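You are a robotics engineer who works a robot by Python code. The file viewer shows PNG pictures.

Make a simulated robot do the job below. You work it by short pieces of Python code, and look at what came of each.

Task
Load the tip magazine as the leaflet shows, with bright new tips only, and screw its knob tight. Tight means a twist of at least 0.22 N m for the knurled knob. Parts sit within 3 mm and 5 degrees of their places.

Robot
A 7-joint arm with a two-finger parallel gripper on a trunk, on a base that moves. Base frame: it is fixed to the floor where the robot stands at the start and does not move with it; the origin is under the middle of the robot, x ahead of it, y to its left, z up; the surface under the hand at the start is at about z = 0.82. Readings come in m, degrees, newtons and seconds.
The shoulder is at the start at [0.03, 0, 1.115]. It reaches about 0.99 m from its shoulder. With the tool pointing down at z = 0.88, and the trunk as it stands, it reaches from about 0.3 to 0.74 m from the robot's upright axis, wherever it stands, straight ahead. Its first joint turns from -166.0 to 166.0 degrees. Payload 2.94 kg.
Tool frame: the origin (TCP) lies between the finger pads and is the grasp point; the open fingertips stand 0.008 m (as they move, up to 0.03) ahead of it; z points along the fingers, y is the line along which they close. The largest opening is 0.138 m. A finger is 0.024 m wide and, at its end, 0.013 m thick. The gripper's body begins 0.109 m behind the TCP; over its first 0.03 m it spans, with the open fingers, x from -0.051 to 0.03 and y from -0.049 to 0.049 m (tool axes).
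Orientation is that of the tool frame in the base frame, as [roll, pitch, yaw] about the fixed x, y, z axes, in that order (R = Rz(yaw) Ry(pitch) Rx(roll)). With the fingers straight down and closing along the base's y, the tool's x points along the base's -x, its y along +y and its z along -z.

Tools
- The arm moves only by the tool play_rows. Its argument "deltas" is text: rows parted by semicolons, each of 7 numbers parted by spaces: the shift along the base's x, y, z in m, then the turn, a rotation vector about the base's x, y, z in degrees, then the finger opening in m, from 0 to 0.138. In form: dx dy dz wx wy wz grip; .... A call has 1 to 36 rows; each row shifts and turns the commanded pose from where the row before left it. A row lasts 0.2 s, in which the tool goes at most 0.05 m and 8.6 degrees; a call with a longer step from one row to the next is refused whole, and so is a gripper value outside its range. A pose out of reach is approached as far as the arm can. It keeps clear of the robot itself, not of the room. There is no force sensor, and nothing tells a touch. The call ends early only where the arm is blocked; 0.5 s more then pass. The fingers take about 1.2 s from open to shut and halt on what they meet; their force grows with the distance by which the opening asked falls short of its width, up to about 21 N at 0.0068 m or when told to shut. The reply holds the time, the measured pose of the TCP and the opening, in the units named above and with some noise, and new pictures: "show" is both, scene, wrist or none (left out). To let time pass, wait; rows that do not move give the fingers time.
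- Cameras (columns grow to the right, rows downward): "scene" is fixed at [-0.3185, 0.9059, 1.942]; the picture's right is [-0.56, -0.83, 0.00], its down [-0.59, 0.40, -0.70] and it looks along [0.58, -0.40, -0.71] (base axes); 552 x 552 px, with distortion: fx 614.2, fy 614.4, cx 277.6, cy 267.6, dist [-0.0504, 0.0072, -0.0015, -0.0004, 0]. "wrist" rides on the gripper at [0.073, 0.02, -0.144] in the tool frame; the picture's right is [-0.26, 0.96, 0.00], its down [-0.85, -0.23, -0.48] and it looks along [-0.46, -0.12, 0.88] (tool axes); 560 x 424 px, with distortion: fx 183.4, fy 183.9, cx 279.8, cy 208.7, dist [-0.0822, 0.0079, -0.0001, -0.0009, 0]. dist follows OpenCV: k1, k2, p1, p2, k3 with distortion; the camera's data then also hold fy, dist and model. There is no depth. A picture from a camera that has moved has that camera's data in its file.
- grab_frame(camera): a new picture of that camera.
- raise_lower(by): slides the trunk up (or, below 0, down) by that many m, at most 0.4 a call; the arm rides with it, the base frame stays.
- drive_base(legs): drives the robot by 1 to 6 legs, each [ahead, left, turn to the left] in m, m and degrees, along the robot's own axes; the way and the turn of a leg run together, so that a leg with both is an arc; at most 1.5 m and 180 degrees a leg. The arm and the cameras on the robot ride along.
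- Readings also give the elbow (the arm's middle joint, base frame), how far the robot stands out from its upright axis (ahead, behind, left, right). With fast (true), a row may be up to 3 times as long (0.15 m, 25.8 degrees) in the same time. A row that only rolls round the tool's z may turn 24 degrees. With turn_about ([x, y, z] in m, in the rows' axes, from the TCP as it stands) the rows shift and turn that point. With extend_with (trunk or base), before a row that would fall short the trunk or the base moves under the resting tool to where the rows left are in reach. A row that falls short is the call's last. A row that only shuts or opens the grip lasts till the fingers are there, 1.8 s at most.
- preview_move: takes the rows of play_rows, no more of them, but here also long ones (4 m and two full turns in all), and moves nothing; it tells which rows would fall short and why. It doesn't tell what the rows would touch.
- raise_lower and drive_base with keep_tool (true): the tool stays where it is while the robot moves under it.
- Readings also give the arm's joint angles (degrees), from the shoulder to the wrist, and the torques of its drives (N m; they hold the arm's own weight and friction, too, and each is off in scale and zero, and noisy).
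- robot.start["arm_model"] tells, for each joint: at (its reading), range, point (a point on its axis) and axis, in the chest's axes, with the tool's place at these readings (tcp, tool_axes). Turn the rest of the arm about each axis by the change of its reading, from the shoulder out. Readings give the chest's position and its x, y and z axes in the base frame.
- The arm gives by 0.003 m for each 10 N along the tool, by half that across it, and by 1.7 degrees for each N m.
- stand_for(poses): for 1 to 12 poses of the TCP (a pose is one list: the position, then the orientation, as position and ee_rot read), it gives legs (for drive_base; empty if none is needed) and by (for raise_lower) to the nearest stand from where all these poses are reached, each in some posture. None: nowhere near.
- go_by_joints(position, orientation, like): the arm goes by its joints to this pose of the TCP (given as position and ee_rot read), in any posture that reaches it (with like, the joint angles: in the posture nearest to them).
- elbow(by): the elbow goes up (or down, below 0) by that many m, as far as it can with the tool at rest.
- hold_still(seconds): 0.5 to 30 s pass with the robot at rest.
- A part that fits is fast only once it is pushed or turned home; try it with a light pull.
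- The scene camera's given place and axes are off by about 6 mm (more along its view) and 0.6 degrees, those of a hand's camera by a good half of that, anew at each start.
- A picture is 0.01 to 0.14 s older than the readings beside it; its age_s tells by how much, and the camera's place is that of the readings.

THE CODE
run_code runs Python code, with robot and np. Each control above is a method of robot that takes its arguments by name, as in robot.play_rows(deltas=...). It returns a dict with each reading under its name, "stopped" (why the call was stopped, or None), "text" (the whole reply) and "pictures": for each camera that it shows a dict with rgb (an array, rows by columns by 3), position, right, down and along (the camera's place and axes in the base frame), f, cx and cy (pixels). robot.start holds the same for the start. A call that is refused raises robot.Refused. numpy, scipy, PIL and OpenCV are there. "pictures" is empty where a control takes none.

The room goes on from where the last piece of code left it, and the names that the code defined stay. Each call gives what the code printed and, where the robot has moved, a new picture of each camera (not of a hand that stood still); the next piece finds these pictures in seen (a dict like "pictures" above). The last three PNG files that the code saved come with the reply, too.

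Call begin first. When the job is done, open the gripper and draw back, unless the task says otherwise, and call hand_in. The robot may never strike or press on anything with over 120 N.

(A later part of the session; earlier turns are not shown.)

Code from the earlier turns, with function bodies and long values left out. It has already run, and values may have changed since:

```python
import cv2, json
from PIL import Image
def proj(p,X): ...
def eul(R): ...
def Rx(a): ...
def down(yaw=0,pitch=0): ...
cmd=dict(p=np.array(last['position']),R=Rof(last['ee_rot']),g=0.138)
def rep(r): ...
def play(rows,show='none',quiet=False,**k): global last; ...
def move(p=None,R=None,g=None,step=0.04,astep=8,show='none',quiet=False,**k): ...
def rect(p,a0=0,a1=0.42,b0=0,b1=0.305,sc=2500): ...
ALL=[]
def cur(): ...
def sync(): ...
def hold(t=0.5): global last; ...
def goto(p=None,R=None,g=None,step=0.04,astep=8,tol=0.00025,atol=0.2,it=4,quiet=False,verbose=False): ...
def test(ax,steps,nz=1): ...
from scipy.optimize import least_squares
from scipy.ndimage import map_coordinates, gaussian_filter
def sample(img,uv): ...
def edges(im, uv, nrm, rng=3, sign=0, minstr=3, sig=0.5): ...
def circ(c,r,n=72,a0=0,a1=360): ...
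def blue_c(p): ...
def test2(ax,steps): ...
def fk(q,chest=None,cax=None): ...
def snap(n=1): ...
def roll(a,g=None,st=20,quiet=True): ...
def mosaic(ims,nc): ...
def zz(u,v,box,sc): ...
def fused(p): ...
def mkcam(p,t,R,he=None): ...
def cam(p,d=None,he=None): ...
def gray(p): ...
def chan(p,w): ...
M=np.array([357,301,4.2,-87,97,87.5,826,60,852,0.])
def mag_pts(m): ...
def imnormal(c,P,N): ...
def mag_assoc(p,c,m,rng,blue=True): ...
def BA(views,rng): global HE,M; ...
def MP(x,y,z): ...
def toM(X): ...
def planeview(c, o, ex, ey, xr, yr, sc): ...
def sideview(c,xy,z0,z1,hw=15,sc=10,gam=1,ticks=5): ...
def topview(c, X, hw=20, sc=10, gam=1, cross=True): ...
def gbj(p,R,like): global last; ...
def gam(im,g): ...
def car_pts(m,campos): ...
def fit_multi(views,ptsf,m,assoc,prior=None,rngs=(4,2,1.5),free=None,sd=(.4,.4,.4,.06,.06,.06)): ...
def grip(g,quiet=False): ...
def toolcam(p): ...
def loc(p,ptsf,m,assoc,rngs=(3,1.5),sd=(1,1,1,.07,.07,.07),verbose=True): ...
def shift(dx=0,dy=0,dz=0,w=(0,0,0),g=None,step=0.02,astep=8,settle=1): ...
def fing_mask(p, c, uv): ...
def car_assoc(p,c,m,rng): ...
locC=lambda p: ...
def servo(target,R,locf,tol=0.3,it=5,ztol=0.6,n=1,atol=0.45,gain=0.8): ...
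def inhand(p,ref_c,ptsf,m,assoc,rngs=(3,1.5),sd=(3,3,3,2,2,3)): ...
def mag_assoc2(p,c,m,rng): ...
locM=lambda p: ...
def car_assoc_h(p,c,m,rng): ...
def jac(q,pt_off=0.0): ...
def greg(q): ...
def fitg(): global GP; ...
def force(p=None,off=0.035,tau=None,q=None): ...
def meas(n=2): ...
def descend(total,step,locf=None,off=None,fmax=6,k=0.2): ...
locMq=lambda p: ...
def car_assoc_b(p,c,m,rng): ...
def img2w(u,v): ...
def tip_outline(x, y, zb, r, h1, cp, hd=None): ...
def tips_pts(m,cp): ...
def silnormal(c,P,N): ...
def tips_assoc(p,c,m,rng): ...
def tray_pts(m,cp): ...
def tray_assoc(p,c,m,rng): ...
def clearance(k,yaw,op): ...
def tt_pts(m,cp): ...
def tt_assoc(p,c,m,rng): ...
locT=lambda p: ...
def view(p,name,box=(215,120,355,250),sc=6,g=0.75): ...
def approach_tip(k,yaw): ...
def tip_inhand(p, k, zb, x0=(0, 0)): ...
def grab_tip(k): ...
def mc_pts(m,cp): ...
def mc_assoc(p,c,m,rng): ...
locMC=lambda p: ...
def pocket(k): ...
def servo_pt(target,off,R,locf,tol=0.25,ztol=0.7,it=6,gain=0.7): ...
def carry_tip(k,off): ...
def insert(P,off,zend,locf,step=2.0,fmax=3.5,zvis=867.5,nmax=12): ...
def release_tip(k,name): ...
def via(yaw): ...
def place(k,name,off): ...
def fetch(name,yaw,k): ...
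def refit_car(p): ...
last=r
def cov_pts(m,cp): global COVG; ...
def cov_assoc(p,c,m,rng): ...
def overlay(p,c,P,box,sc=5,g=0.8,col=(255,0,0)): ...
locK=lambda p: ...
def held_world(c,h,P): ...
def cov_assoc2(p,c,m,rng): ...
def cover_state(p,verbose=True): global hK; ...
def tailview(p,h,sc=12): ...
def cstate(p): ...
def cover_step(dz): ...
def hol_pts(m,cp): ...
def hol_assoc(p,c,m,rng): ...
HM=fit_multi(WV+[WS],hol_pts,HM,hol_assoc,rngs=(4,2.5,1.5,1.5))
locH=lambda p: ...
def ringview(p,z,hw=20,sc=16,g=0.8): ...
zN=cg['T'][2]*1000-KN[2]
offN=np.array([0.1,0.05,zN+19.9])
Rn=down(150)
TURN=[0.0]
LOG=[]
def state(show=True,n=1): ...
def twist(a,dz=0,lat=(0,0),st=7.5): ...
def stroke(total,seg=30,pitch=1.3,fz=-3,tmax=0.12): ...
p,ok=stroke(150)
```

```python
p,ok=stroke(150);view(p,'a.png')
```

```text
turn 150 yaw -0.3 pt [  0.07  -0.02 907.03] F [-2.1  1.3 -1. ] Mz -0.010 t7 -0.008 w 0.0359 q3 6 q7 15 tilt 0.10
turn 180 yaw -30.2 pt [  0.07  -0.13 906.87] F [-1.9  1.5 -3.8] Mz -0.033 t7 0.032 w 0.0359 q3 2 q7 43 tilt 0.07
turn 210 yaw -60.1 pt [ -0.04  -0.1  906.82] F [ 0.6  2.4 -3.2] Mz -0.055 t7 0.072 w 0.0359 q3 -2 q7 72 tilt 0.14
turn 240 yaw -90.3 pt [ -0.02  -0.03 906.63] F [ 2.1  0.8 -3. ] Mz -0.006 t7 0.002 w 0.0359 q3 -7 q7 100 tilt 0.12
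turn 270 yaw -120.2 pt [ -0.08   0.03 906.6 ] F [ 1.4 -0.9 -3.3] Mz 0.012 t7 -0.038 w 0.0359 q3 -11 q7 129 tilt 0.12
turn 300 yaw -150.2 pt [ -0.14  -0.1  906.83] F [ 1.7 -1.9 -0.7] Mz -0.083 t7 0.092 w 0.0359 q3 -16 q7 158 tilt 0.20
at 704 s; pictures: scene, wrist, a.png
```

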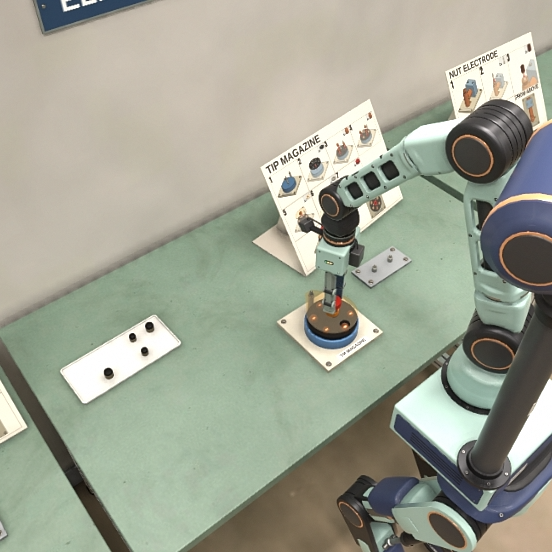

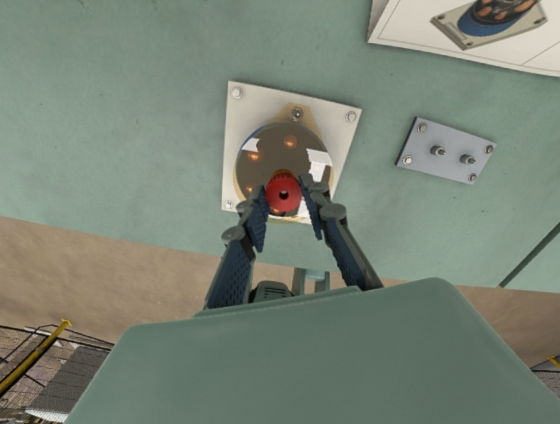

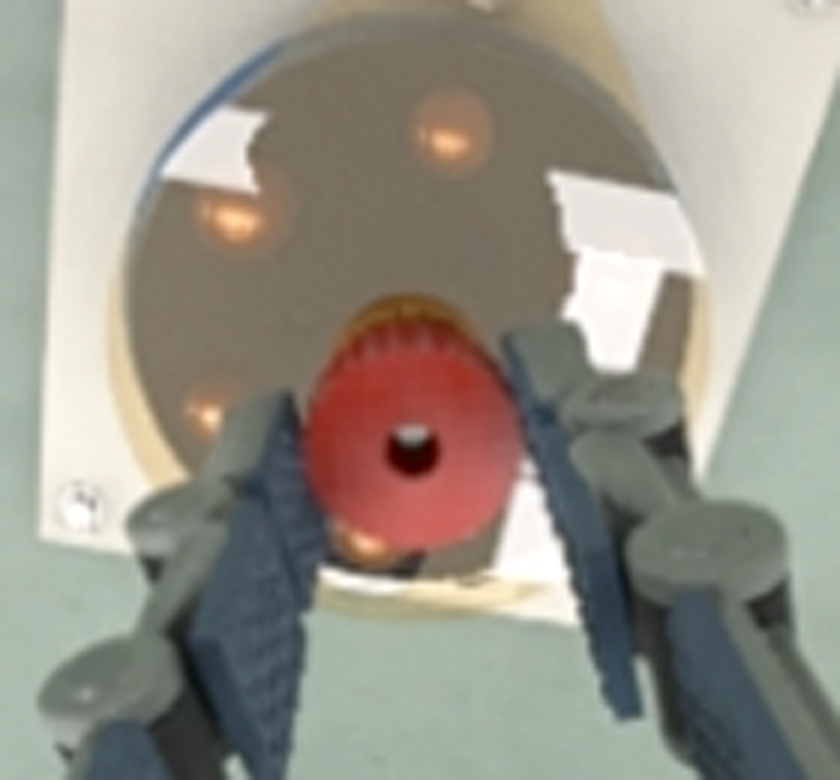

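```python
for i in range(3):
    shift(dz=0.8);p,c,pt,F,t7=state()
    if F[2]>2.5:break
def knob_fit(p,c,z0):
    x=np.array([M[0],M[1],z0]);C=circ([0,0,0],1,40);H=circ([0,0,0],1,12)
    pts=lambda x:(np.vstack([C*HM[13]+x,H*HM[14]+x])/1000,np.vstack([C,-H]))
    for rng in (2.5,1.5):
        P,N=pts(x);a,n=imnormal(c,P,N);facing=((c['position']-P)*N).sum(1)>0
        e2,ok2,_=edges(chan(p,[0.8,-1,0]),a,n,rng,-1,8);e3,ok3,_=edges(chan(p,[1,0,0]),a,n,rng,-1,15)
        e=np.vstack([e2[:40],e3[40:]]);ok=np.r_[(ok2&~facing)[:40],ok3[40:]]&~fing_mask(p,c,a)
        f=lambda z:((proj(c,pts(np.r_[M[:2],z])[0][ok])-e[ok])*n[ok]).sum(1)
        o=least_squares(f,x[2:],loss='soft_l1',f_scale=0.3);x[2]=o.x[0]
    return x[2]
def regrip(zb,back=300):
    grip(0.048,quiet=True)
    roll(back,st=15)
    R=down(float((eul(cmd['R'])[2]+360)%360-180)); yaw=(last['ee_rot'][2]+360)%360-180; R=down(yaw)
    import io,contextlib
    with contextlib.redirect_stdout(io.StringIO()) as b: p,c=servo_pt([M[0],M[1],zb],offN*[0,0,1],R,locMq,tol=0.35,ztol=0.7,it=6,gain=0.6)
    print('regrip',b.getvalue().strip().split('\n')[-1],'knob top seen',round(knob_fit(p,c,zb+19.9),2))
    grip(0.040,quiet=True);grip(0.024,quiet=True)
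shift(dz=-0.8)
regrip(906.5);p,c,pt,F,t7=state();view(p,'a.png')
```

```text
turn 300 yaw -150.1 pt [ -0.18  -0.07 906.85] F [ 0.2 -0.2  2.5] Mz 0.069 t7 -0.078 w 0.0359 q3 -16 q7 158 tilt 0.23
turn 300 yaw -150.0 pt [ -0.17  -0.1  906.83] F [ 0.3 -0.1  2.9] Mz 0.047 t7 -0.058 w 0.0359 q3 -16 q7 158 tilt 0.22
regrip    err [-0.5   0.4  -0.06] [-0.22  0.12  0.13] knob top seen 926.74
turn 300 yaw 150.0 pt [  0.77  -0.31 906.49] F [ 0.1 -0.1 -1.1] Mz -0.018 t7 0.012 w 0.0351 q3 28 q7 -130 tilt 0.22
at 720 s; pictures: scene, wrist, a.png
```

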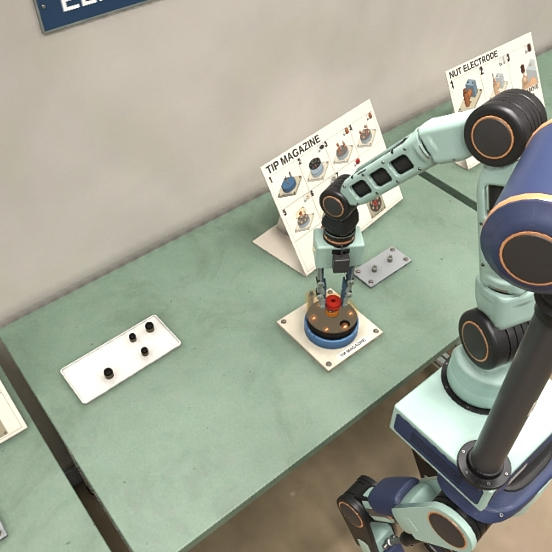

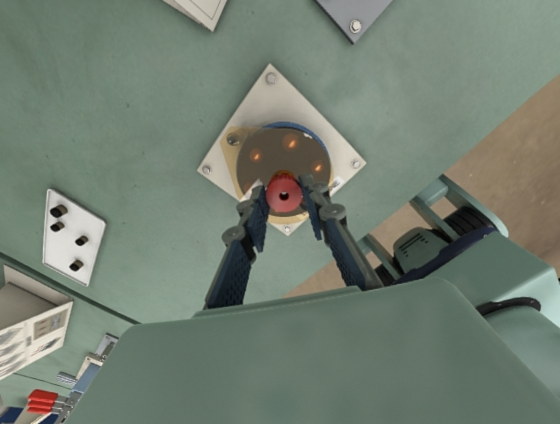

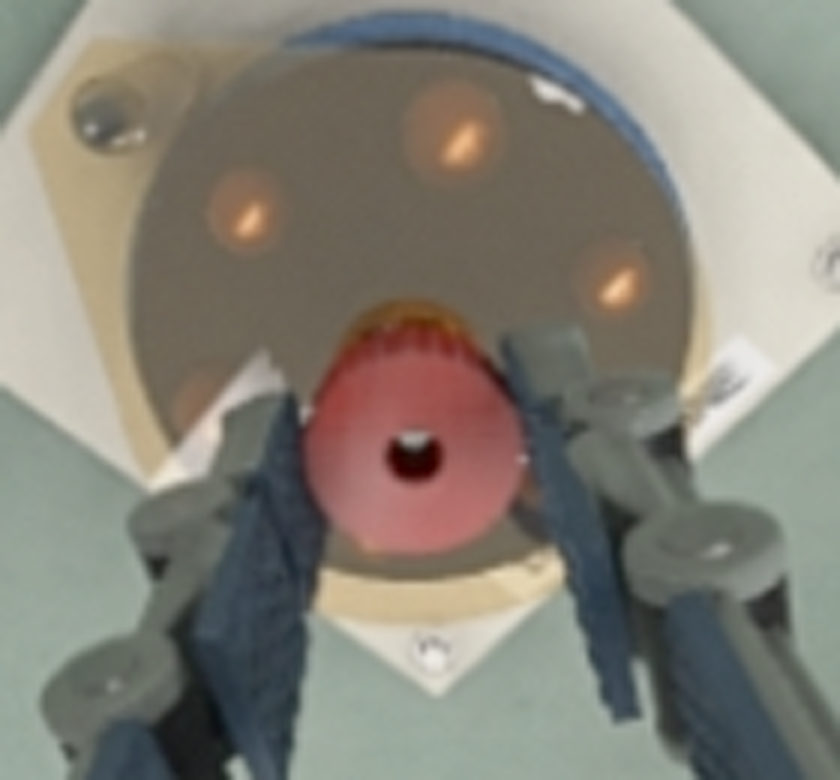

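```python
p,ok=stroke(300,fz=-1.5,tmax=0.15)
if ok:
    regrip(905.4);p,ok=stroke(300,fz=-1.5,tmax=0.15)
view(p,'a.png')
```

```text
turn 300 yaw 150.0 pt [  0.76  -0.32 906.52] F [ 0.  -0.  -1.2] Mz -0.008 t7 0.002 w 0.0351 q3 28 q7 -130 tilt 0.23
turn 330 yaw 120.1 pt [  0.44  -0.63 906.49] F [ 0.2 -0.1 -0.6] Mz 0.016 t7 -0.018 w 0.0351 q3 23 q7 -101 tilt 0.25
turn 360 yaw 90.0 pt [ -0.03  -0.79 906.26] F [1.3 2.  4.9] Mz -0.012 t7 0.022 w 0.0351 q3 18 q7 -72 tilt 0.26
turn 390 yaw 59.9 pt [ -0.31  -0.71 906.03] F [ 0.7 -0.   2.5] Mz 0.045 t7 -0.058 w 0.0351 q3 13 q7 -43 tilt 0.23
turn 420 yaw 30.1 pt [ -0.57  -0.6  906.05] F [ 2.8 -1.5  0.5] Mz -0.074 t7 0.072 w 0.0351 q3 9 q7 -15 tilt 0.33
turn 450 yaw -0.1 pt [ -0.77  -0.09 905.93] F [ 1.8 -2.8  0.1] Mz -0.039 t7 0.022 w 0.0351 q3 5 q7 14 tilt 0.33
turn 480 yaw -29.8 pt [ -0.78   0.19 905.71] F [-0.   0.1 -0.5] Mz 0.006 t7 -0.008 w 0.0351 q3 0 q7 42 tilt 0.34
turn 510 yaw -59.9 pt [ -0.6    0.55 905.68] F [-1.1 -1.4 -3.5] Mz -0.005 t7 -0.018 w 0.0351 q3 -4 q7 71 tilt 0.33
turn 540 yaw -90.1 pt [ -0.23   0.57 905.52] F [-1.2 -2.2 -4.2] Mz -0.040 t7 0.032 w 0.0351 q3 -9 q7 100 tilt 0.24
turn 570 yaw -120.0 pt [  0.28   0.71 905.43] F [-0.8  0.1 -3.8] Mz -0.044 t7 0.022 w 0.0351 q3 -13 q7 128 tilt 0.24
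turn 600 yaw -150.0 pt [  0.53   0.35 905.61] F [-1.8  0.7 -4.2] Mz -0.056 t7 0.072 w 0.0351 q3 -18 q7 157 tilt 0.40
regrip    err [ 0.34 -0.04  0.36] [-0.1  -0.25  0.46] knob top seen 925.51
turn 600 yaw 149.9 pt [ -0.19   0.13 905.06] F [-0.2 -0.6 -1. ] Mz 0.009 t7 -0.018 w 0.0354 q3 30 q7 -128 tilt 0.24
turn 630 yaw 119.8 pt [ -0.07   0.21 904.92] F [-1.4 -2.2 -1.8] Mz -0.024 t7 0.012 w 0.0354 q3 25 q7 -100 tilt 0.30
turn 660 yaw 90.1 pt [ -0.09   0.19 904.8 ] F [-1.3 -2.2 -1.3] Mz -0.057 t7 0.052 w 0.0354 q3 20 q7 -72 tilt 0.48
turn 690 yaw 59.8 pt [  0.16   0.11 904.72] F [-2.4  1.   2.2] Mz 0.017 t7 -0.028 w 0.0347 q3 15 q7 -43 tilt 0.32
turn 720 yaw 29.9 pt [  0.33   0.08 904.8 ] F [-0.5  0.7 -0.6] Mz 0.061 t7 -0.078 w 0.0347 q3 10 q7 -14 tilt 0.23
turn 750 yaw -0.0 pt [  0.28  -0.04 904.61] F [-1.6  1.5 -1.1] Mz -0.008 t7 0.022 w 0.0347 q3 6 q7 15 tilt 0.29
turn 780 yaw -30.1 pt [  0.06  -0.18 904.45] F [-0.   0.4 -3.4] Mz -0.063 t7 0.072 w 0.0341 q3 1 q7 44 tilt 0.38
turn 810 yaw -60.1 pt [ -0.01  -0.19 904.41] F [-1.9  1.3 -0.6] Mz -0.043 t7 0.062 w 0.0341 q3 -3 q7 72 tilt 0.48
turn 840 yaw -90.1 pt [ -0.11  -0.06 904.19] F [ 0.9  2.5 -3.3] Mz -0.036 t7 0.042 w 0.0341 q3 -8 q7 101 tilt 0.38
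turn 870 yaw -120.1 pt [ -0.18   0.03 904.27] F [ 0.1  1.1 -1. ] Mz 0.057 t7 -0.078 w 0.0341 q3 -12 q7 128 tilt 0.15
turn 900 yaw -149.8 pt [ -0.17   0.11 904.33] F [ 0.1 -0.  -0.5] Mz 0.066 t7 -0.078 w 0.0341 q3 -17 q7 157 tilt 0.15
at 763 s; pictures: scene, wrist, a.png
```

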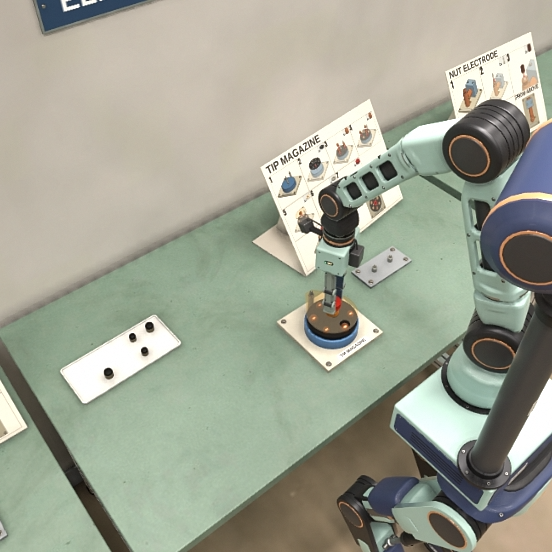

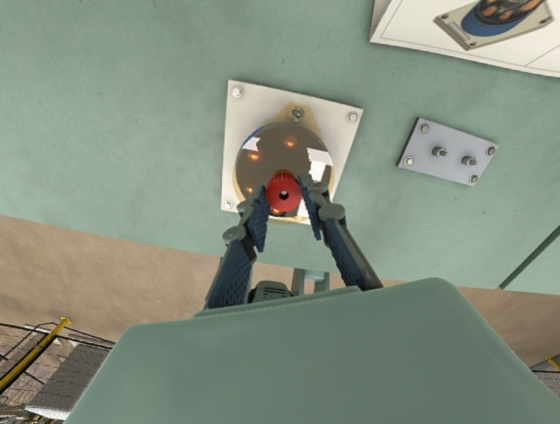

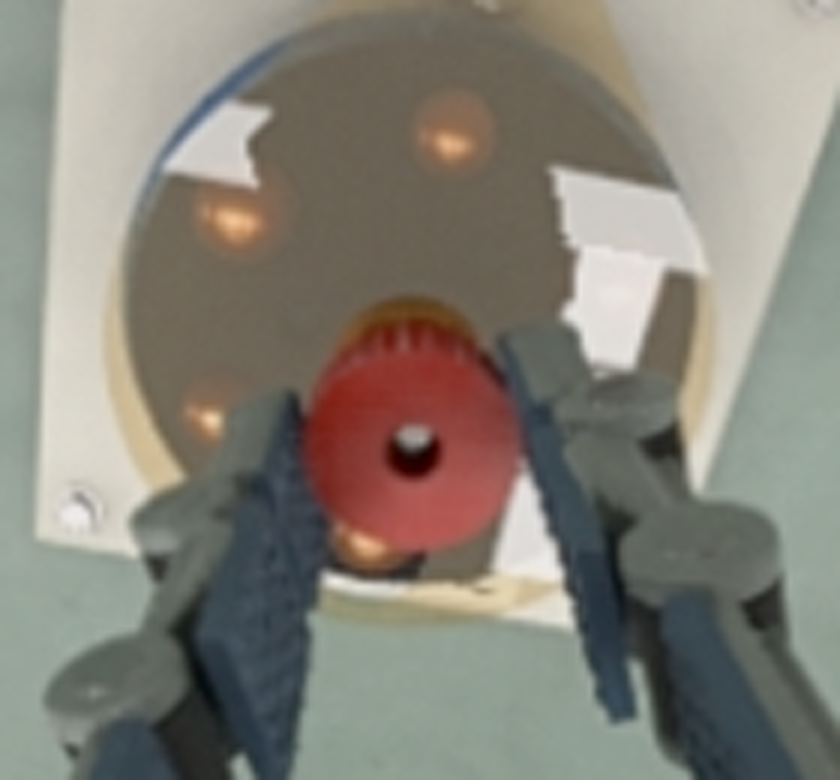

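```python
regrip(904.4);p,ok=stroke(300,fz=-1.5,tmax=0.15)
if ok:
    regrip(903.4);p,ok=stroke(300,seg=20,fz=-1.5,tmax=0.15)
view(p,'a.png')
```

```text
regrip    err [-0.17 -0.81 -0.47] [ 0.08 -0.1  -0.17] knob top seen 924.35
turn 900 yaw 150.1 pt [  0.37  -0.2  904.76] F [ 0.3  0.7 -0.8] Mz -0.008 t7 0.012 w 0.0358 q3 29 q7 -128 tilt 0.17
turn 930 yaw 119.7 pt [  0.18  -0.28 904.79] F [ 1.   2.6 -1.1] Mz 0.017 t7 -0.028 w 0.0358 q3 24 q7 -100 tilt 0.08
turn 960 yaw 90.1 pt [ -0.03  -0.45 904.44] F [ 0.2 -0.  -1. ] Mz 0.066 t7 -0.078 w 0.0358 q3 19 q7 -72 tilt 0.04
turn 990 yaw 60.1 pt [ -0.16  -0.43 904.31] F [0.4 0.  2.4] Mz 0.070 t7 -0.078 w 0.0358 q3 14 q7 -44 tilt 0.01
turn 1020 yaw 30.0 pt [ -0.27  -0.26 904.4 ] F [ 0.5 -0.1  3.4] Mz 0.066 t7 -0.078 w 0.0358 q3 10 q7 -15 tilt 0.06
turn 1050 yaw -0.1 pt [ -0.46  -0.13 904.16] F [ 1.9 -1.6  2.8] Mz -0.058 t7 0.062 w 0.0358 q3 5 q7 14 tilt 0.15
turn 1080 yaw -30.0 pt [ -0.37   0.09 903.94] F [-0.3 -2.9 -0.1] Mz -0.041 t7 0.022 w 0.0358 q3 1 q7 42 tilt 0.18
turn 1110 yaw -60.2 pt [ -0.37   0.29 903.9 ] F [-0.9 -2.2  0.4] Mz -0.058 t7 0.052 w 0.0358 q3 -4 q7 71 tilt 0.18
turn 1140 yaw -90.2 pt [ -0.12   0.33 903.76] F [-1.2  0.7 -3.8] Mz -0.008 t7 0.022 w 0.0358 q3 -8 q7 100 tilt 0.11
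turn 1170 yaw -120.0 pt [ -0.     0.43 903.76] F [ 0.   0.1 -3.3] Mz 0.004 t7 -0.008 w 0.0358 q3 -13 q7 128 tilt 0.10
turn 1200 yaw -150.0 pt [  0.25   0.16 903.94] F [-0.3 -0.3 -3.9] Mz -0.068 t7 0.092 w 0.0358 q3 -18 q7 157 tilt 0.07
regrip    err [-0.14 -0.03  0.69] [0.1  0.04 0.27] knob top seen 923.31
turn 1200 yaw 150.1 pt [  0.16  -0.11 902.67] F [ 0.2  0.2 -1. ] Mz -0.019 t7 0.012 w 0.0356 q3 32 q7 -127 tilt 0.12
turn 1220 yaw 129.8 pt [  0.08  -0.04 902.65] F [ 0.1 -0.1 -1. ] Mz 0.056 t7 -0.068 w 0.0356 q3 28 q7 -108 tilt 0.17
turn 1240 yaw 109.8 pt [  0.14  -0.08 902.43] F [ 1.8 -1.7  0.1] Mz -0.027 t7 0.012 w 0.0356 q3 25 q7 -89 tilt 0.21
turn 1260 yaw 90.0 pt [ -0.03  -0.12 902.37] F [ 0.1  0.1 -0.6] Mz 0.009 t7 -0.008 w 0.0356 q3 21 q7 -71 tilt 0.12
turn 1280 yaw 70.0 pt [ -0.05  -0.17 902.26] F [ 0.1  0.1 -1.1] Mz 0.020 t7 -0.018 w 0.0356 q3 18 q7 -52 tilt 0.17
turn 1300 yaw 50.0 pt [ -0.01  -0.21 902.17] F [ 0.  -0.1 -1. ] Mz 0.038 t7 -0.048 w 0.0356 q3 15 q7 -33 tilt 0.21
turn 1320 yaw 29.9 pt [ -0.07  -0.06 902.23] F [ 0.  -0.2 -1. ] Mz 0.026 t7 -0.028 w 0.0356 q3 12 q7 -14 tilt 0.14
turn 1340 yaw 9.8 pt [ -0.14  -0.09 902.  ] F [ 0.   0.1 -0.7] Mz 0.035 t7 -0.038 w 0.0356 q3 8 q7 5 tilt 0.15
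turn 1360 yaw -10.0 pt [ -0.19   0.1  902.  ] F [-0.  -0.1 -0.9] Mz 0.007 t7 -0.008 w 0.0356 q3 5 q7 24 tilt 0.12
turn 1380 yaw -30.1 pt [ -0.12   0.   901.94] F [ 0.  -0.2 -0.7] Mz -0.011 t7 0.002 w 0.0356 q3 2 q7 43 tilt 0.13
turn 1400 yaw -50.1 pt [ -0.16   0.   901.85] F [ 0.5 -0.4 -3.6] Mz -0.096 t7 0.092 w 0.0356 q3 -1 q7 62 tilt 0.17
turn 1420 yaw -70.3 pt [ -0.18   0.03 901.86] F [ 0.8  1.7 -2.7] Mz -0.128 t7 0.142 w 0.0356 q3 -4 q7 82 tilt 0.18
turn 1440 yaw -90.2 pt [ -0.03   0.11 901.73] F [ 0.2  0.2 -3.6] Mz -0.151 t7 0.152 w 0.0356 q3 -7 q7 100 tilt 0.09
halt
at 823 s; pictures: scene, wrist, a.png
```

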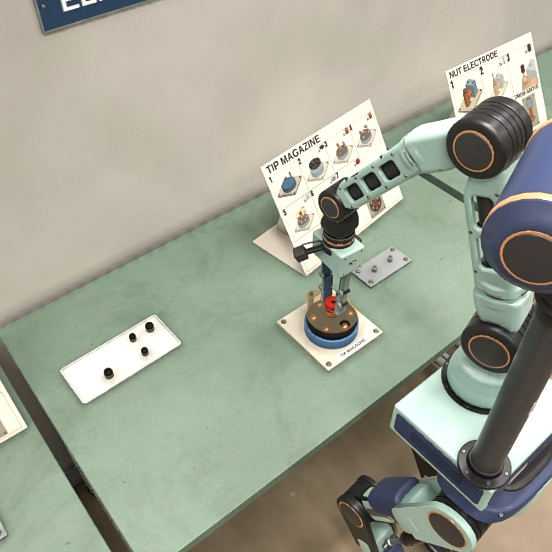

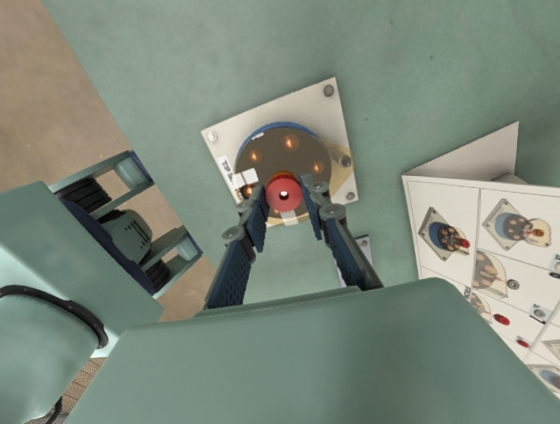

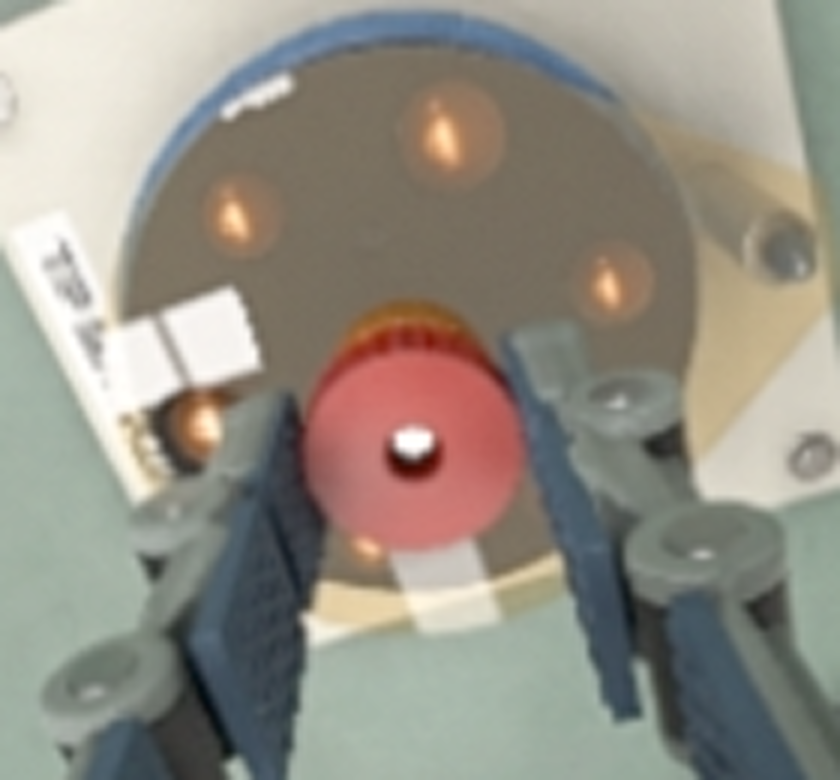

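```python
def t7avg(n=4):
    v=[]
    for i in range(n):
        r=hold(0.5);v.append(r['joint torques'][6]-(greg(r['joint angles'])@GP)[6])
    return np.mean(v)
IM=[]
def tighten(n,a=8,tgt=0.40):
    p,c,pt,F,t7=state()
    for i in range(n):
        lat=np.clip(-0.1*F[:2],-.4,.4);dz=np.clip(0.08*(-1.5-F[2]),-.3,.3)
        twist(a,dz,lat,st=4);p,c,pt,F,t7=state();t=t7avg(3);print('      t7 avg %.3f'%t);IM.append(p)
        if t>tgt or p['q'][6]>163: break
    return p,t
p,t=tighten(7)
Image.fromarray(mosaic([ringview(q,zN+4,24,7) for q in IM],4)).save('a.png')
```

```text
turn 1440 yaw -90.3 pt [ -0.03   0.11 901.74] F [ 0.3  0.2 -3.6] Mz -0.101 t7 0.102 w 0.0356 q3 -7 q7 100 tilt 0.08
turn 1448 yaw -98.0 pt [  0.04   0.17 901.82] F [-0.1 -0.1 -0.5] Mz -0.111 t7 0.112 w 0.0356 q3 -9 q7 108 tilt 0.10
      t7 avg 0.055
turn 1456 yaw -105.8 pt [ -0.08   0.17 901.82] F [-0.1  0.1 -0.3] Mz -0.145 t7 0.152 w 0.0356 q3 -10 q7 115 tilt 0.11
      t7 avg 0.062
turn 1464 yaw -113.7 pt [ -0.13   0.18 901.84] F [-1.3 -1.9 -1. ] Mz -0.216 t7 0.212 w 0.0356 q3 -11 q7 123 tilt 0.07
      t7 avg 0.115
turn 1472 yaw -122.0 pt [ -0.08   0.18 901.87] F [-0.3 -0.2 -0.4] Mz -0.198 t7 0.202 w 0.0356 q3 -12 q7 130 tilt 0.10
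      t7 avg 0.092
turn 1480 yaw -129.8 pt [  0.08   0.34 901.95] F [ 1.2  2.1 -0.8] Mz -0.173 t7 0.182 w 0.0356 q3 -14 q7 138 tilt 0.05
      t7 avg 0.119
turn 1488 yaw -137.9 pt [  0.3    0.45 901.94] F [-0.3 -0.3 -0.3] Mz -0.210 t7 0.212 w 0.0356 q3 -15 q7 146 tilt 0.10
      t7 avg 0.105
turn 1496 yaw -146.0 pt [ -0.97  -0.46 902.01] F [ 0.5 -0.2 -0.7] Mz -0.171 t7 0.162 w 0.0359 q3 -16 q7 153 tilt 0.07
      t7 avg 0.105
at 843 s; pictures: scene, wrist, a.png
```

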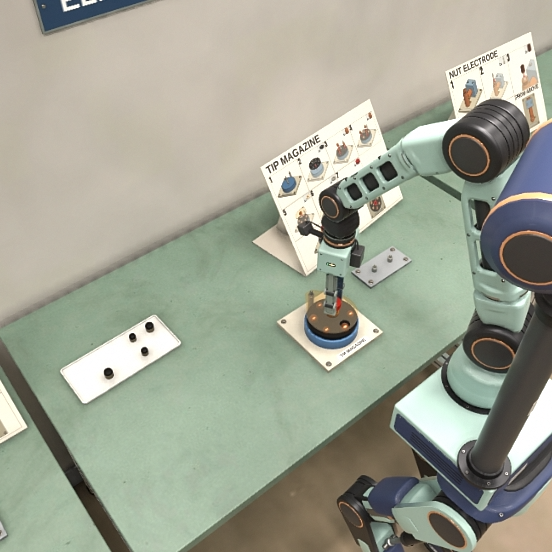

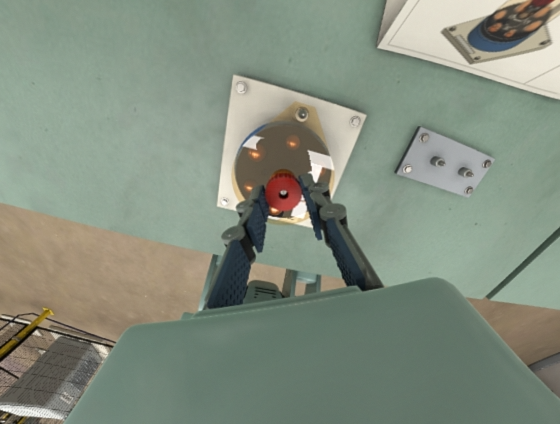

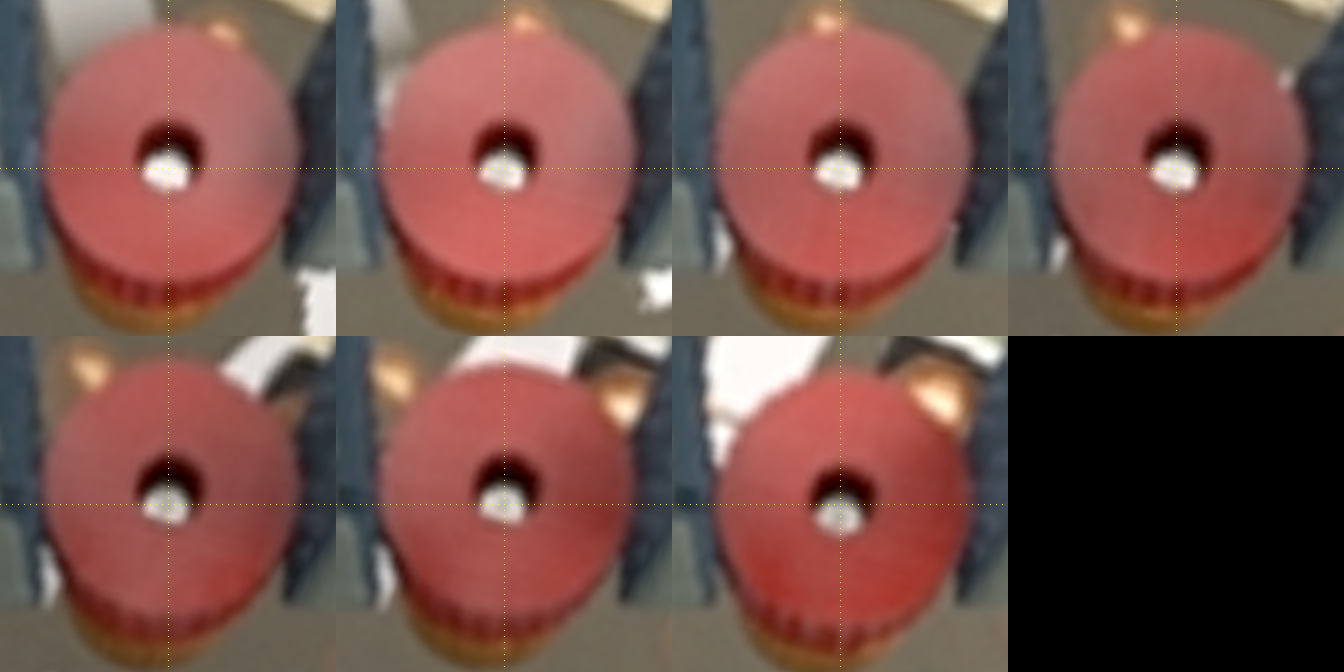

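```python
def unwrap(p,sc=6):
    c=locMq(p) if 'd' not in p else cam(p)
    yaw=np.degrees(np.arctan2(c['position'][1]*1000-M[1],c['position'][0]*1000-M[0]))
    A,Z=np.meshgrid(np.radians(yaw+np.arange(-60,60,1/sc)),np.arange(924,906,-0.25))
    X=np.stack([M[0]+18*np.cos(A),M[1]+18*np.sin(A),Z],-1).reshape(-1,3)/1000
    uv=proj(c,X).astype(np.float32).reshape(A.shape+(2,))
    im=cv2.remap(p['rgb'],uv[...,0],uv[...,1],cv2.INTER_CUBIC);g=im.astype(float)@[.3,.59,.11]
    hp=g-gaussian_filter(g,(0,30));out=np.dstack([np.clip(128+hp*9,0,255)]*3).astype(np.uint8).copy()
    cv2.putText(out,'%.0f'%yaw,(2,14),0,0.5,(255,0,0),1)
    return out,hp,yaw
seq=ALL[-16:]
Image.fromarray(np.vstack([unwrap(q)[0] for q in seq])).save('a.png')
for q in seq:
    _,hp,yaw=unwrap(q);v=hp[20:52].mean(0)*np.hanning(720);a=np.radians(np.arange(-60,60,1/6))
    Ns=np.arange(20,50);S=np.array([np.sum(v*np.exp(-1j*N*a)) for N in Ns]);k=np.argmax(np.abs(S))
    print(round(yaw,1),Ns[k],round(abs(S[k])),[round(np.degrees(np.angle(np.sum(v*np.exp(-1j*N*a))))) for N in (30,32,36)])
```

```text
-142.3 29 373 [25, 20, -55]
-162.6 26 417 [12, 9, -107]
177.4 29 338 [47, 55, 150]
157.4 30 251 [45, 43, 30]
137.4 29 217 [48, 46, 124]
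117.5 27 383 [69, 68, -172]
97.4 27 593 [108, 124, 171]
77.1 27 821 [127, 129, 145]
77.0 27 771 [125, 128, 151]
69.3 27 756 [138, 140, 164]
61.6 27 850 [133, 128, 147]
53.7 27 914 [132, 118, 96]
45.1 27 850 [123, 103, 104]
37.5 27 365 [153, 121, 160]
29.3 27 378 [78, 69, 117]
20.9 25 761 [-69, 165, 145]
at 843 s; pictures: a.png
```

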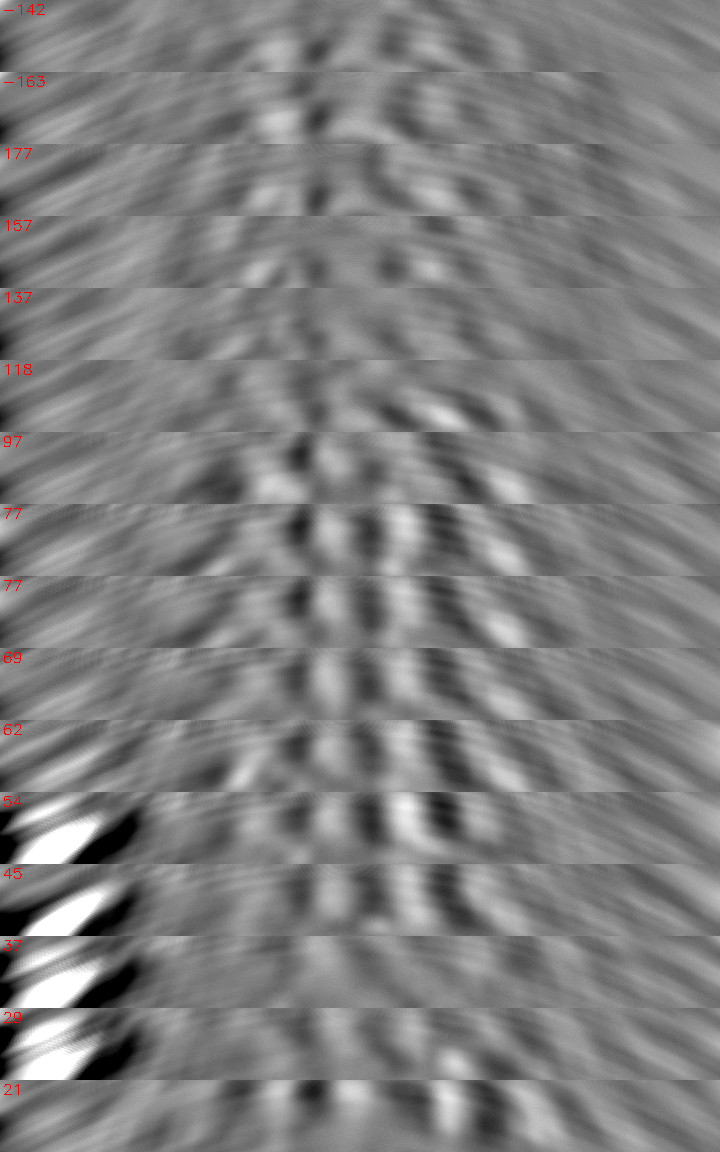

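```python
def t7of(r): return r['joint torques'][6]-(greg(r['joint angles'])@GP)[6]
grip(0.048,quiet=True); roll(110,st=15)
# friction baseline: same steps with open fingers
base=[]
for i in range(6):
    r=play([[0,0,0,0,0,-2.5,cmd['g']]]*2,quiet=True);a=t7of(r);b=t7of(hold(0.5));base.append((round(a,3),round(b,3)))
print('free',base)
yaw=(last['ee_rot'][2]+360)%360-180;R=down(yaw)
shift(dz=-7,step=0.003)
p,c=servo_pt([M[0],M[1],894],offN*[0,0,1],R,locMq,tol=0.3,ztol=0.8,it=7,gain=0.6);print('knob top',knob_fit(p,c,922))
grip(0.040);grip(0.0)
p,c,pt,F,t7=state();view(p,'a.png')
```

```text
free [(np.float64(0.022), np.float64(0.012)), (np.float64(0.052), np.float64(-0.028)), (np.float64(-0.008), np.float64(-0.038)), (np.float64(0.032), np.float64(-0.018)), (np.float64(0.032), np.float64(-0.018)), (np.float64(0.012), np.float64(0.002))]
   err [ 0.06 -0.43 -1.34] [0.12 0.13 0.1 ]
   err [ 0.59  0.4  -0.35] [0.15 0.13 0.1 ]
   err [-0.12  0.98 -0.29] [0.11 0.18 0.12]
   err [ 0.13 -0.41  0.71] [0.11 0.16 0.09]
   err [-0.7   0.18  0.66] [0.13 0.16 0.09]
   err [-0.74  0.14 -0.33] [0.13 0.14 0.12]
   err [ 0.14 -0.42 -0.35] [0.13 0.18 0.08]
   err [ 0.29 -0.1   0.15] [0.12 0.16 0.1 ]
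knob top 922.1473463222954
grip 0.04 -> 0.04 [0.3539, 0.2987, 0.9314] [0.36, -10.66, 0.67, -6.37, -0.03, -0.12, -0.07]
grip 0.0 -> 0.0352 [0.354, 0.2987, 0.9315] [0.27, -10.63, 0.78, -6.17, -0.05, -0.1, -0.09]
turn 1496 yaw -66.0 pt [ -0.19   0.21 893.88] F [-0.2 -0.1 -0.8] Mz 0.001 t7 -0.008 w 0.0352 q3 -4 q7 77 tilt 0.20
at 864 s; pictures: scene, wrist, a.png
```

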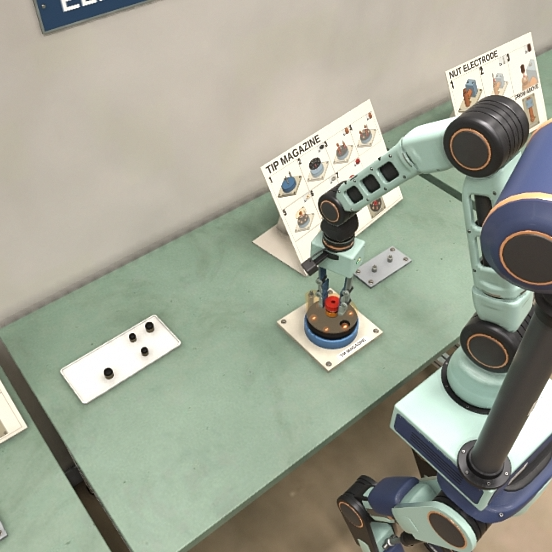

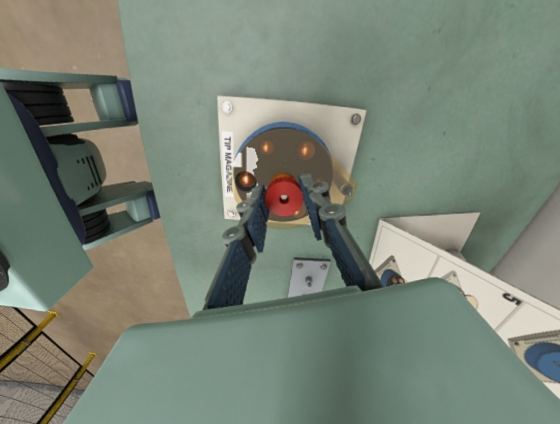

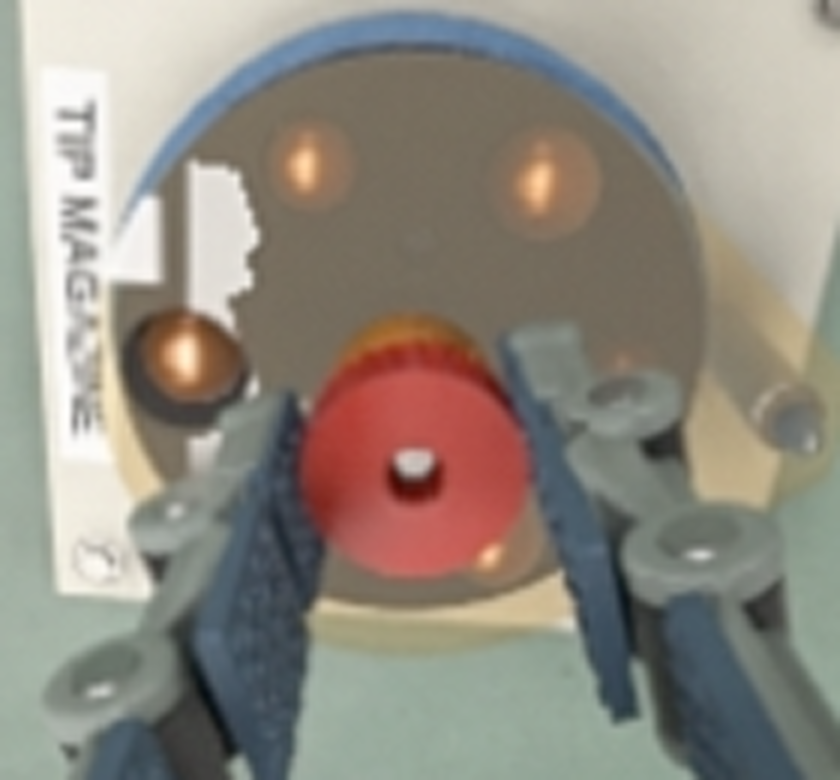

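```python
def phase(q):
    _,hp,yaw=unwrap(q);v=hp[16:52].mean(0);w=np.zeros(720);w[180:540]=np.hanning(360);a=np.radians(np.arange(-60,60,1/6))
    s=np.sum(v*w*np.exp(-1j*30*a));return np.degrees(np.angle(s))/30,abs(s)
SEQ=[p]
def tighten2(n,a=5,tgt=0.40):
    for i in range(n):
        F=force(SEQ[-1]);lat=np.clip(-0.08*F[:2],-.3,.3)/1000
        r=play([[lat[0]/2,lat[1]/2,0,0,0,-a/2,cmd['g']]]*2,quiet=True);TURN[0]+=a;t=t7of(r)
        p,c,pt,F,t7=state(show=False);SEQ.append(p)
        print('turn %.0f  t7 end %.3f  after %.3f  knurl phase %.1f (%.0f)  pt %s F %s w %.4f q7 %.0f'%(TURN[0],t,t7,*phase(p),np.round(pt[:2]-M[:2],2),np.round(F[:3],1),p['w'],p['q'][6]))
        if t>tgt or p['q'][6]>163: break
print(phase(p));tighten2(10)
Image.fromarray(np.vstack([unwrap(q)[0] for q in SEQ])).save('a.png')
```

```text
(np.float64(-0.25305291817265974), np.float64(297.69844796247907))
turn 1501  t7 end 0.322  after 0.182  knurl phase -0.3 (386)  pt [-0.23  0.18] F [ 0.2 -0.  -1.3] w 0.0352 q7 82
turn 1506  t7 end 0.292  after 0.232  knurl phase -3.6 (49)  pt [-0.32  1.2 ] F [-2.4 -0.3  0.4] w 0.0358 q7 87
turn 1511  t7 end 0.282  after 0.212  knurl phase 5.1 (253)  pt [-0.24  1.49] F [-0.1 -0.2 -1.8] w 0.0358 q7 91
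turn 1516  t7 end 0.072  after 0.142  knurl phase 0.6 (514)  pt [-0.21  1.12] F [ 2.  -1.5  4.7] w 0.0358 q7 96
turn 1521  t7 end 0.172  after 0.142  knurl phase -4.2 (442)  pt [-0.06  0.35] F [1.8 1.4 3. ] w 0.0353 q7 101
turn 1526  t7 end 0.082  after 0.022  knurl phase 3.7 (576)  pt [-0.    0.93] F [-2.6 -0.1  2.7] w 0.0344 q7 105
turn 1531  t7 end 0.272  after 0.172  knurl phase 0.1 (538)  pt [0.11 1.61] F [-2.9 -0.9  3.2] w 0.0338 q7 109
turn 1536  t7 end 0.382  after 0.162  knurl phase -0.4 (719)  pt [0.29 1.46] F [-4.2 -1.3  5.8] w 0.0338 q7 114
turn 1541  t7 end 0.352  after 0.202  knurl phase -1.0 (515)  pt [0.4  1.35] F [-3.4 -1.4  4.8] w 0.0338 q7 119
turn 1546  t7 end 0.472  after 0.302  knurl phase -0.6 (266)  pt [0.63 1.24] F [-1.9 -1.7  6. ] w 0.0338 q7 124
at 877 s; pictures: scene, wrist, a.png
```

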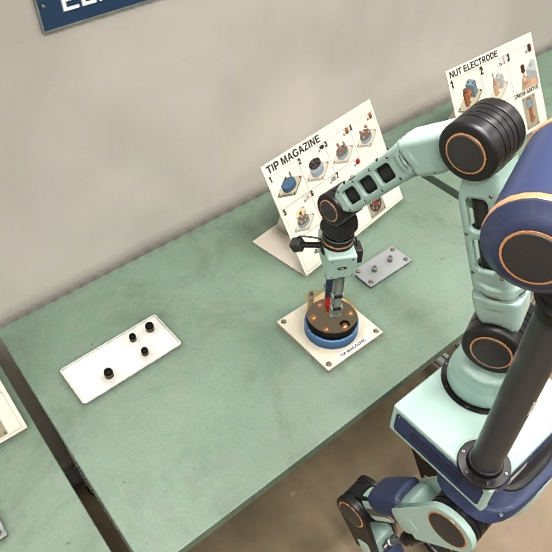

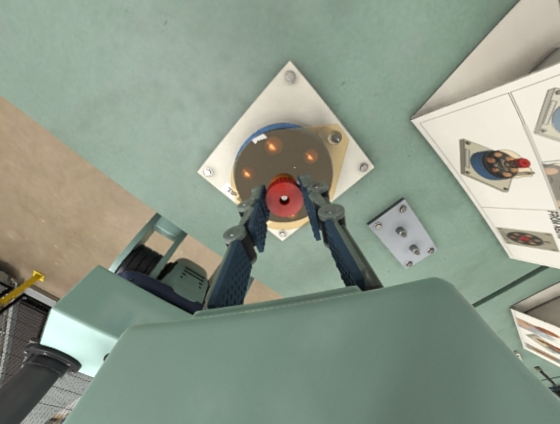

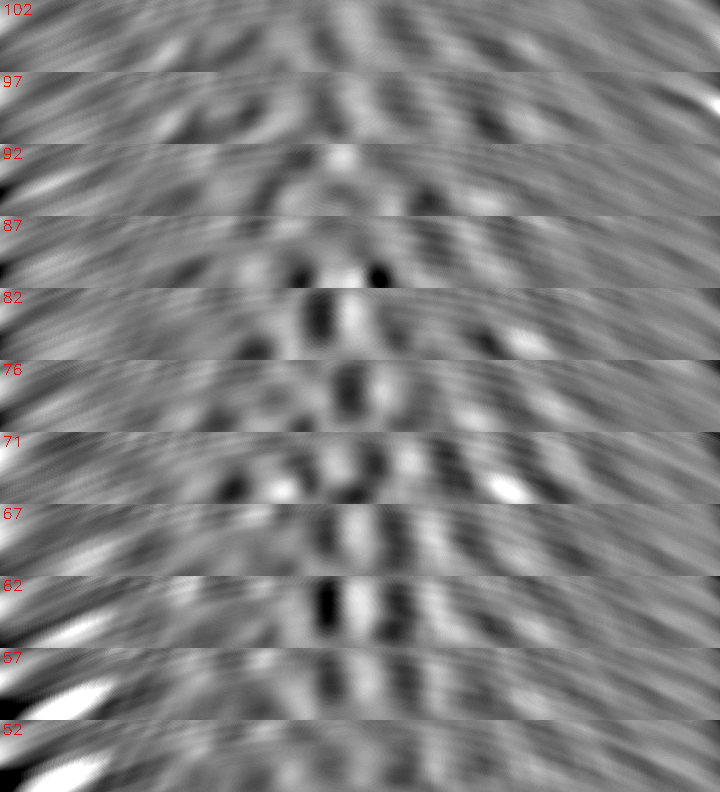

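```python
shift(dz=-0.6);SEQ.append(state()[0])
tighten2(2,a=3.5,tgt=0.45)
Image.fromarray(np.vstack([unwrap(q)[0] for q in SEQ[-7:]])).save('a.png')
```

```text
turn 1546 yaw -115.9 pt [  0.57   1.26 894.08] F [-2.   1.1  2.6] Mz -0.142 t7 0.152 w 0.0338 q3 -13 q7 124 tilt 0.27
turn 1550  t7 end 0.442  after 0.312  knurl phase -0.6 (179)  pt [0.61 1.2 ] F [-1.8 -1.7 -0.2] w 0.0338 q7 127
turn 1553  t7 end 0.472  after 0.272  knurl phase -0.6 (154)  pt [0.66 1.21] F [-1.4 -2.5 -0.9] w 0.0338 q7 130
at 880 s; pictures: scene, wrist, a.png
```

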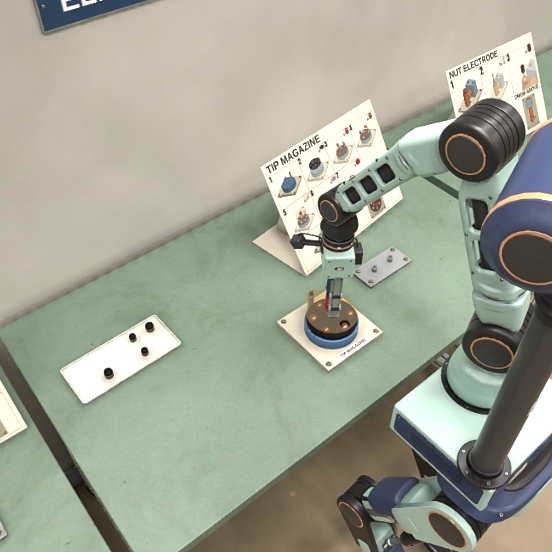

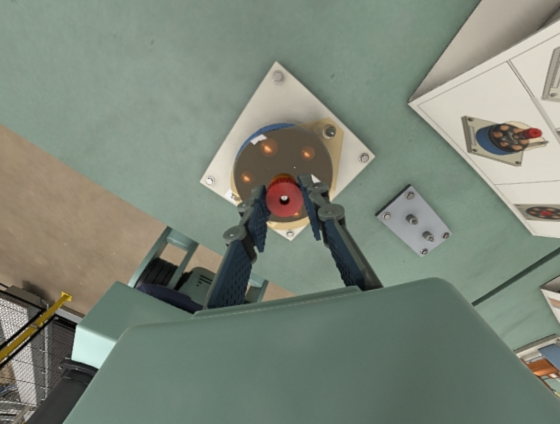

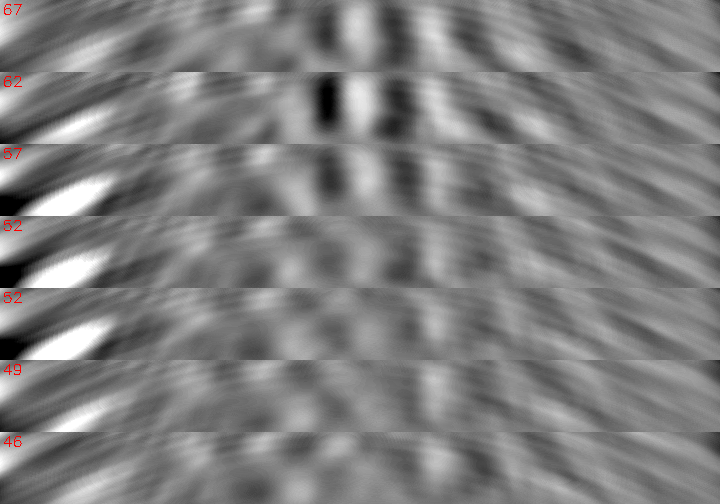

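```python
grip(0.052);shift(dz=30,step=0.006);shift(dz=40,step=0.02);sync()
move([0.39,0.29,1.0],down(0),g=0.138,quiet=True)
move([0.41,0.285,0.96],down(0),quiet=True);p=snap(4);c=locM(p)
Image.fromarray(topview(c,MP(0,0,880),100,4.5,0.7,cross=False)).save('b.png')
move([0.38,0.33,1.0],down(-30),quiet=True)
move([0.36,0.43,0.99],down(-90),quiet=True)
move([0.36,0.43,0.93],down(-90,50),quiet=True)
move([0.36,0.40,0.90],down(-90,57),quiet=True); SV5=snap(5); rep(last)
c=locM(SV5); print(c['position'])
Image.fromarray(sideview(c,MP(0,0,0),845,935,90,7,0.7)).save('a.png')
```

```text
grip 0.052 -> 0.0518 [0.3551, 0.3001, 0.9307] [-0.08, -10.06, 0.56, -6.67, -0.05, -0.07, -0.05]
loc n 90 rms 0.09 d [-0.1391 -0.3337  0.2585 -0.011   0.022   0.0168] TCP [410.4126 284.402  957.215 ] rot [179.7946  -0.0946 179.9387]
t 895.4 pos [0.3587, 0.399, 0.8963] rot [180.0, 56.7, 89.9] w 0.1376 stop None 
   q [-55.4, 53.1, -15.3, 92.5, -24.1, 81.1, 149.6] tau [0.17, -19.3, -1.58, -4.8, -0.73, 1.06, -0.09]
loc n 42 rms 0.1 d [-0.0986  0.0601 -0.2523 -0.0262  0.0008  0.0292] TCP [358.1899 400.3714 896.0656] rot [179.9453  56.7336  89.9754]
[0.3746 0.5608 0.9155]
at 895 s; pictures: scene, wrist, b.png, a.png
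```

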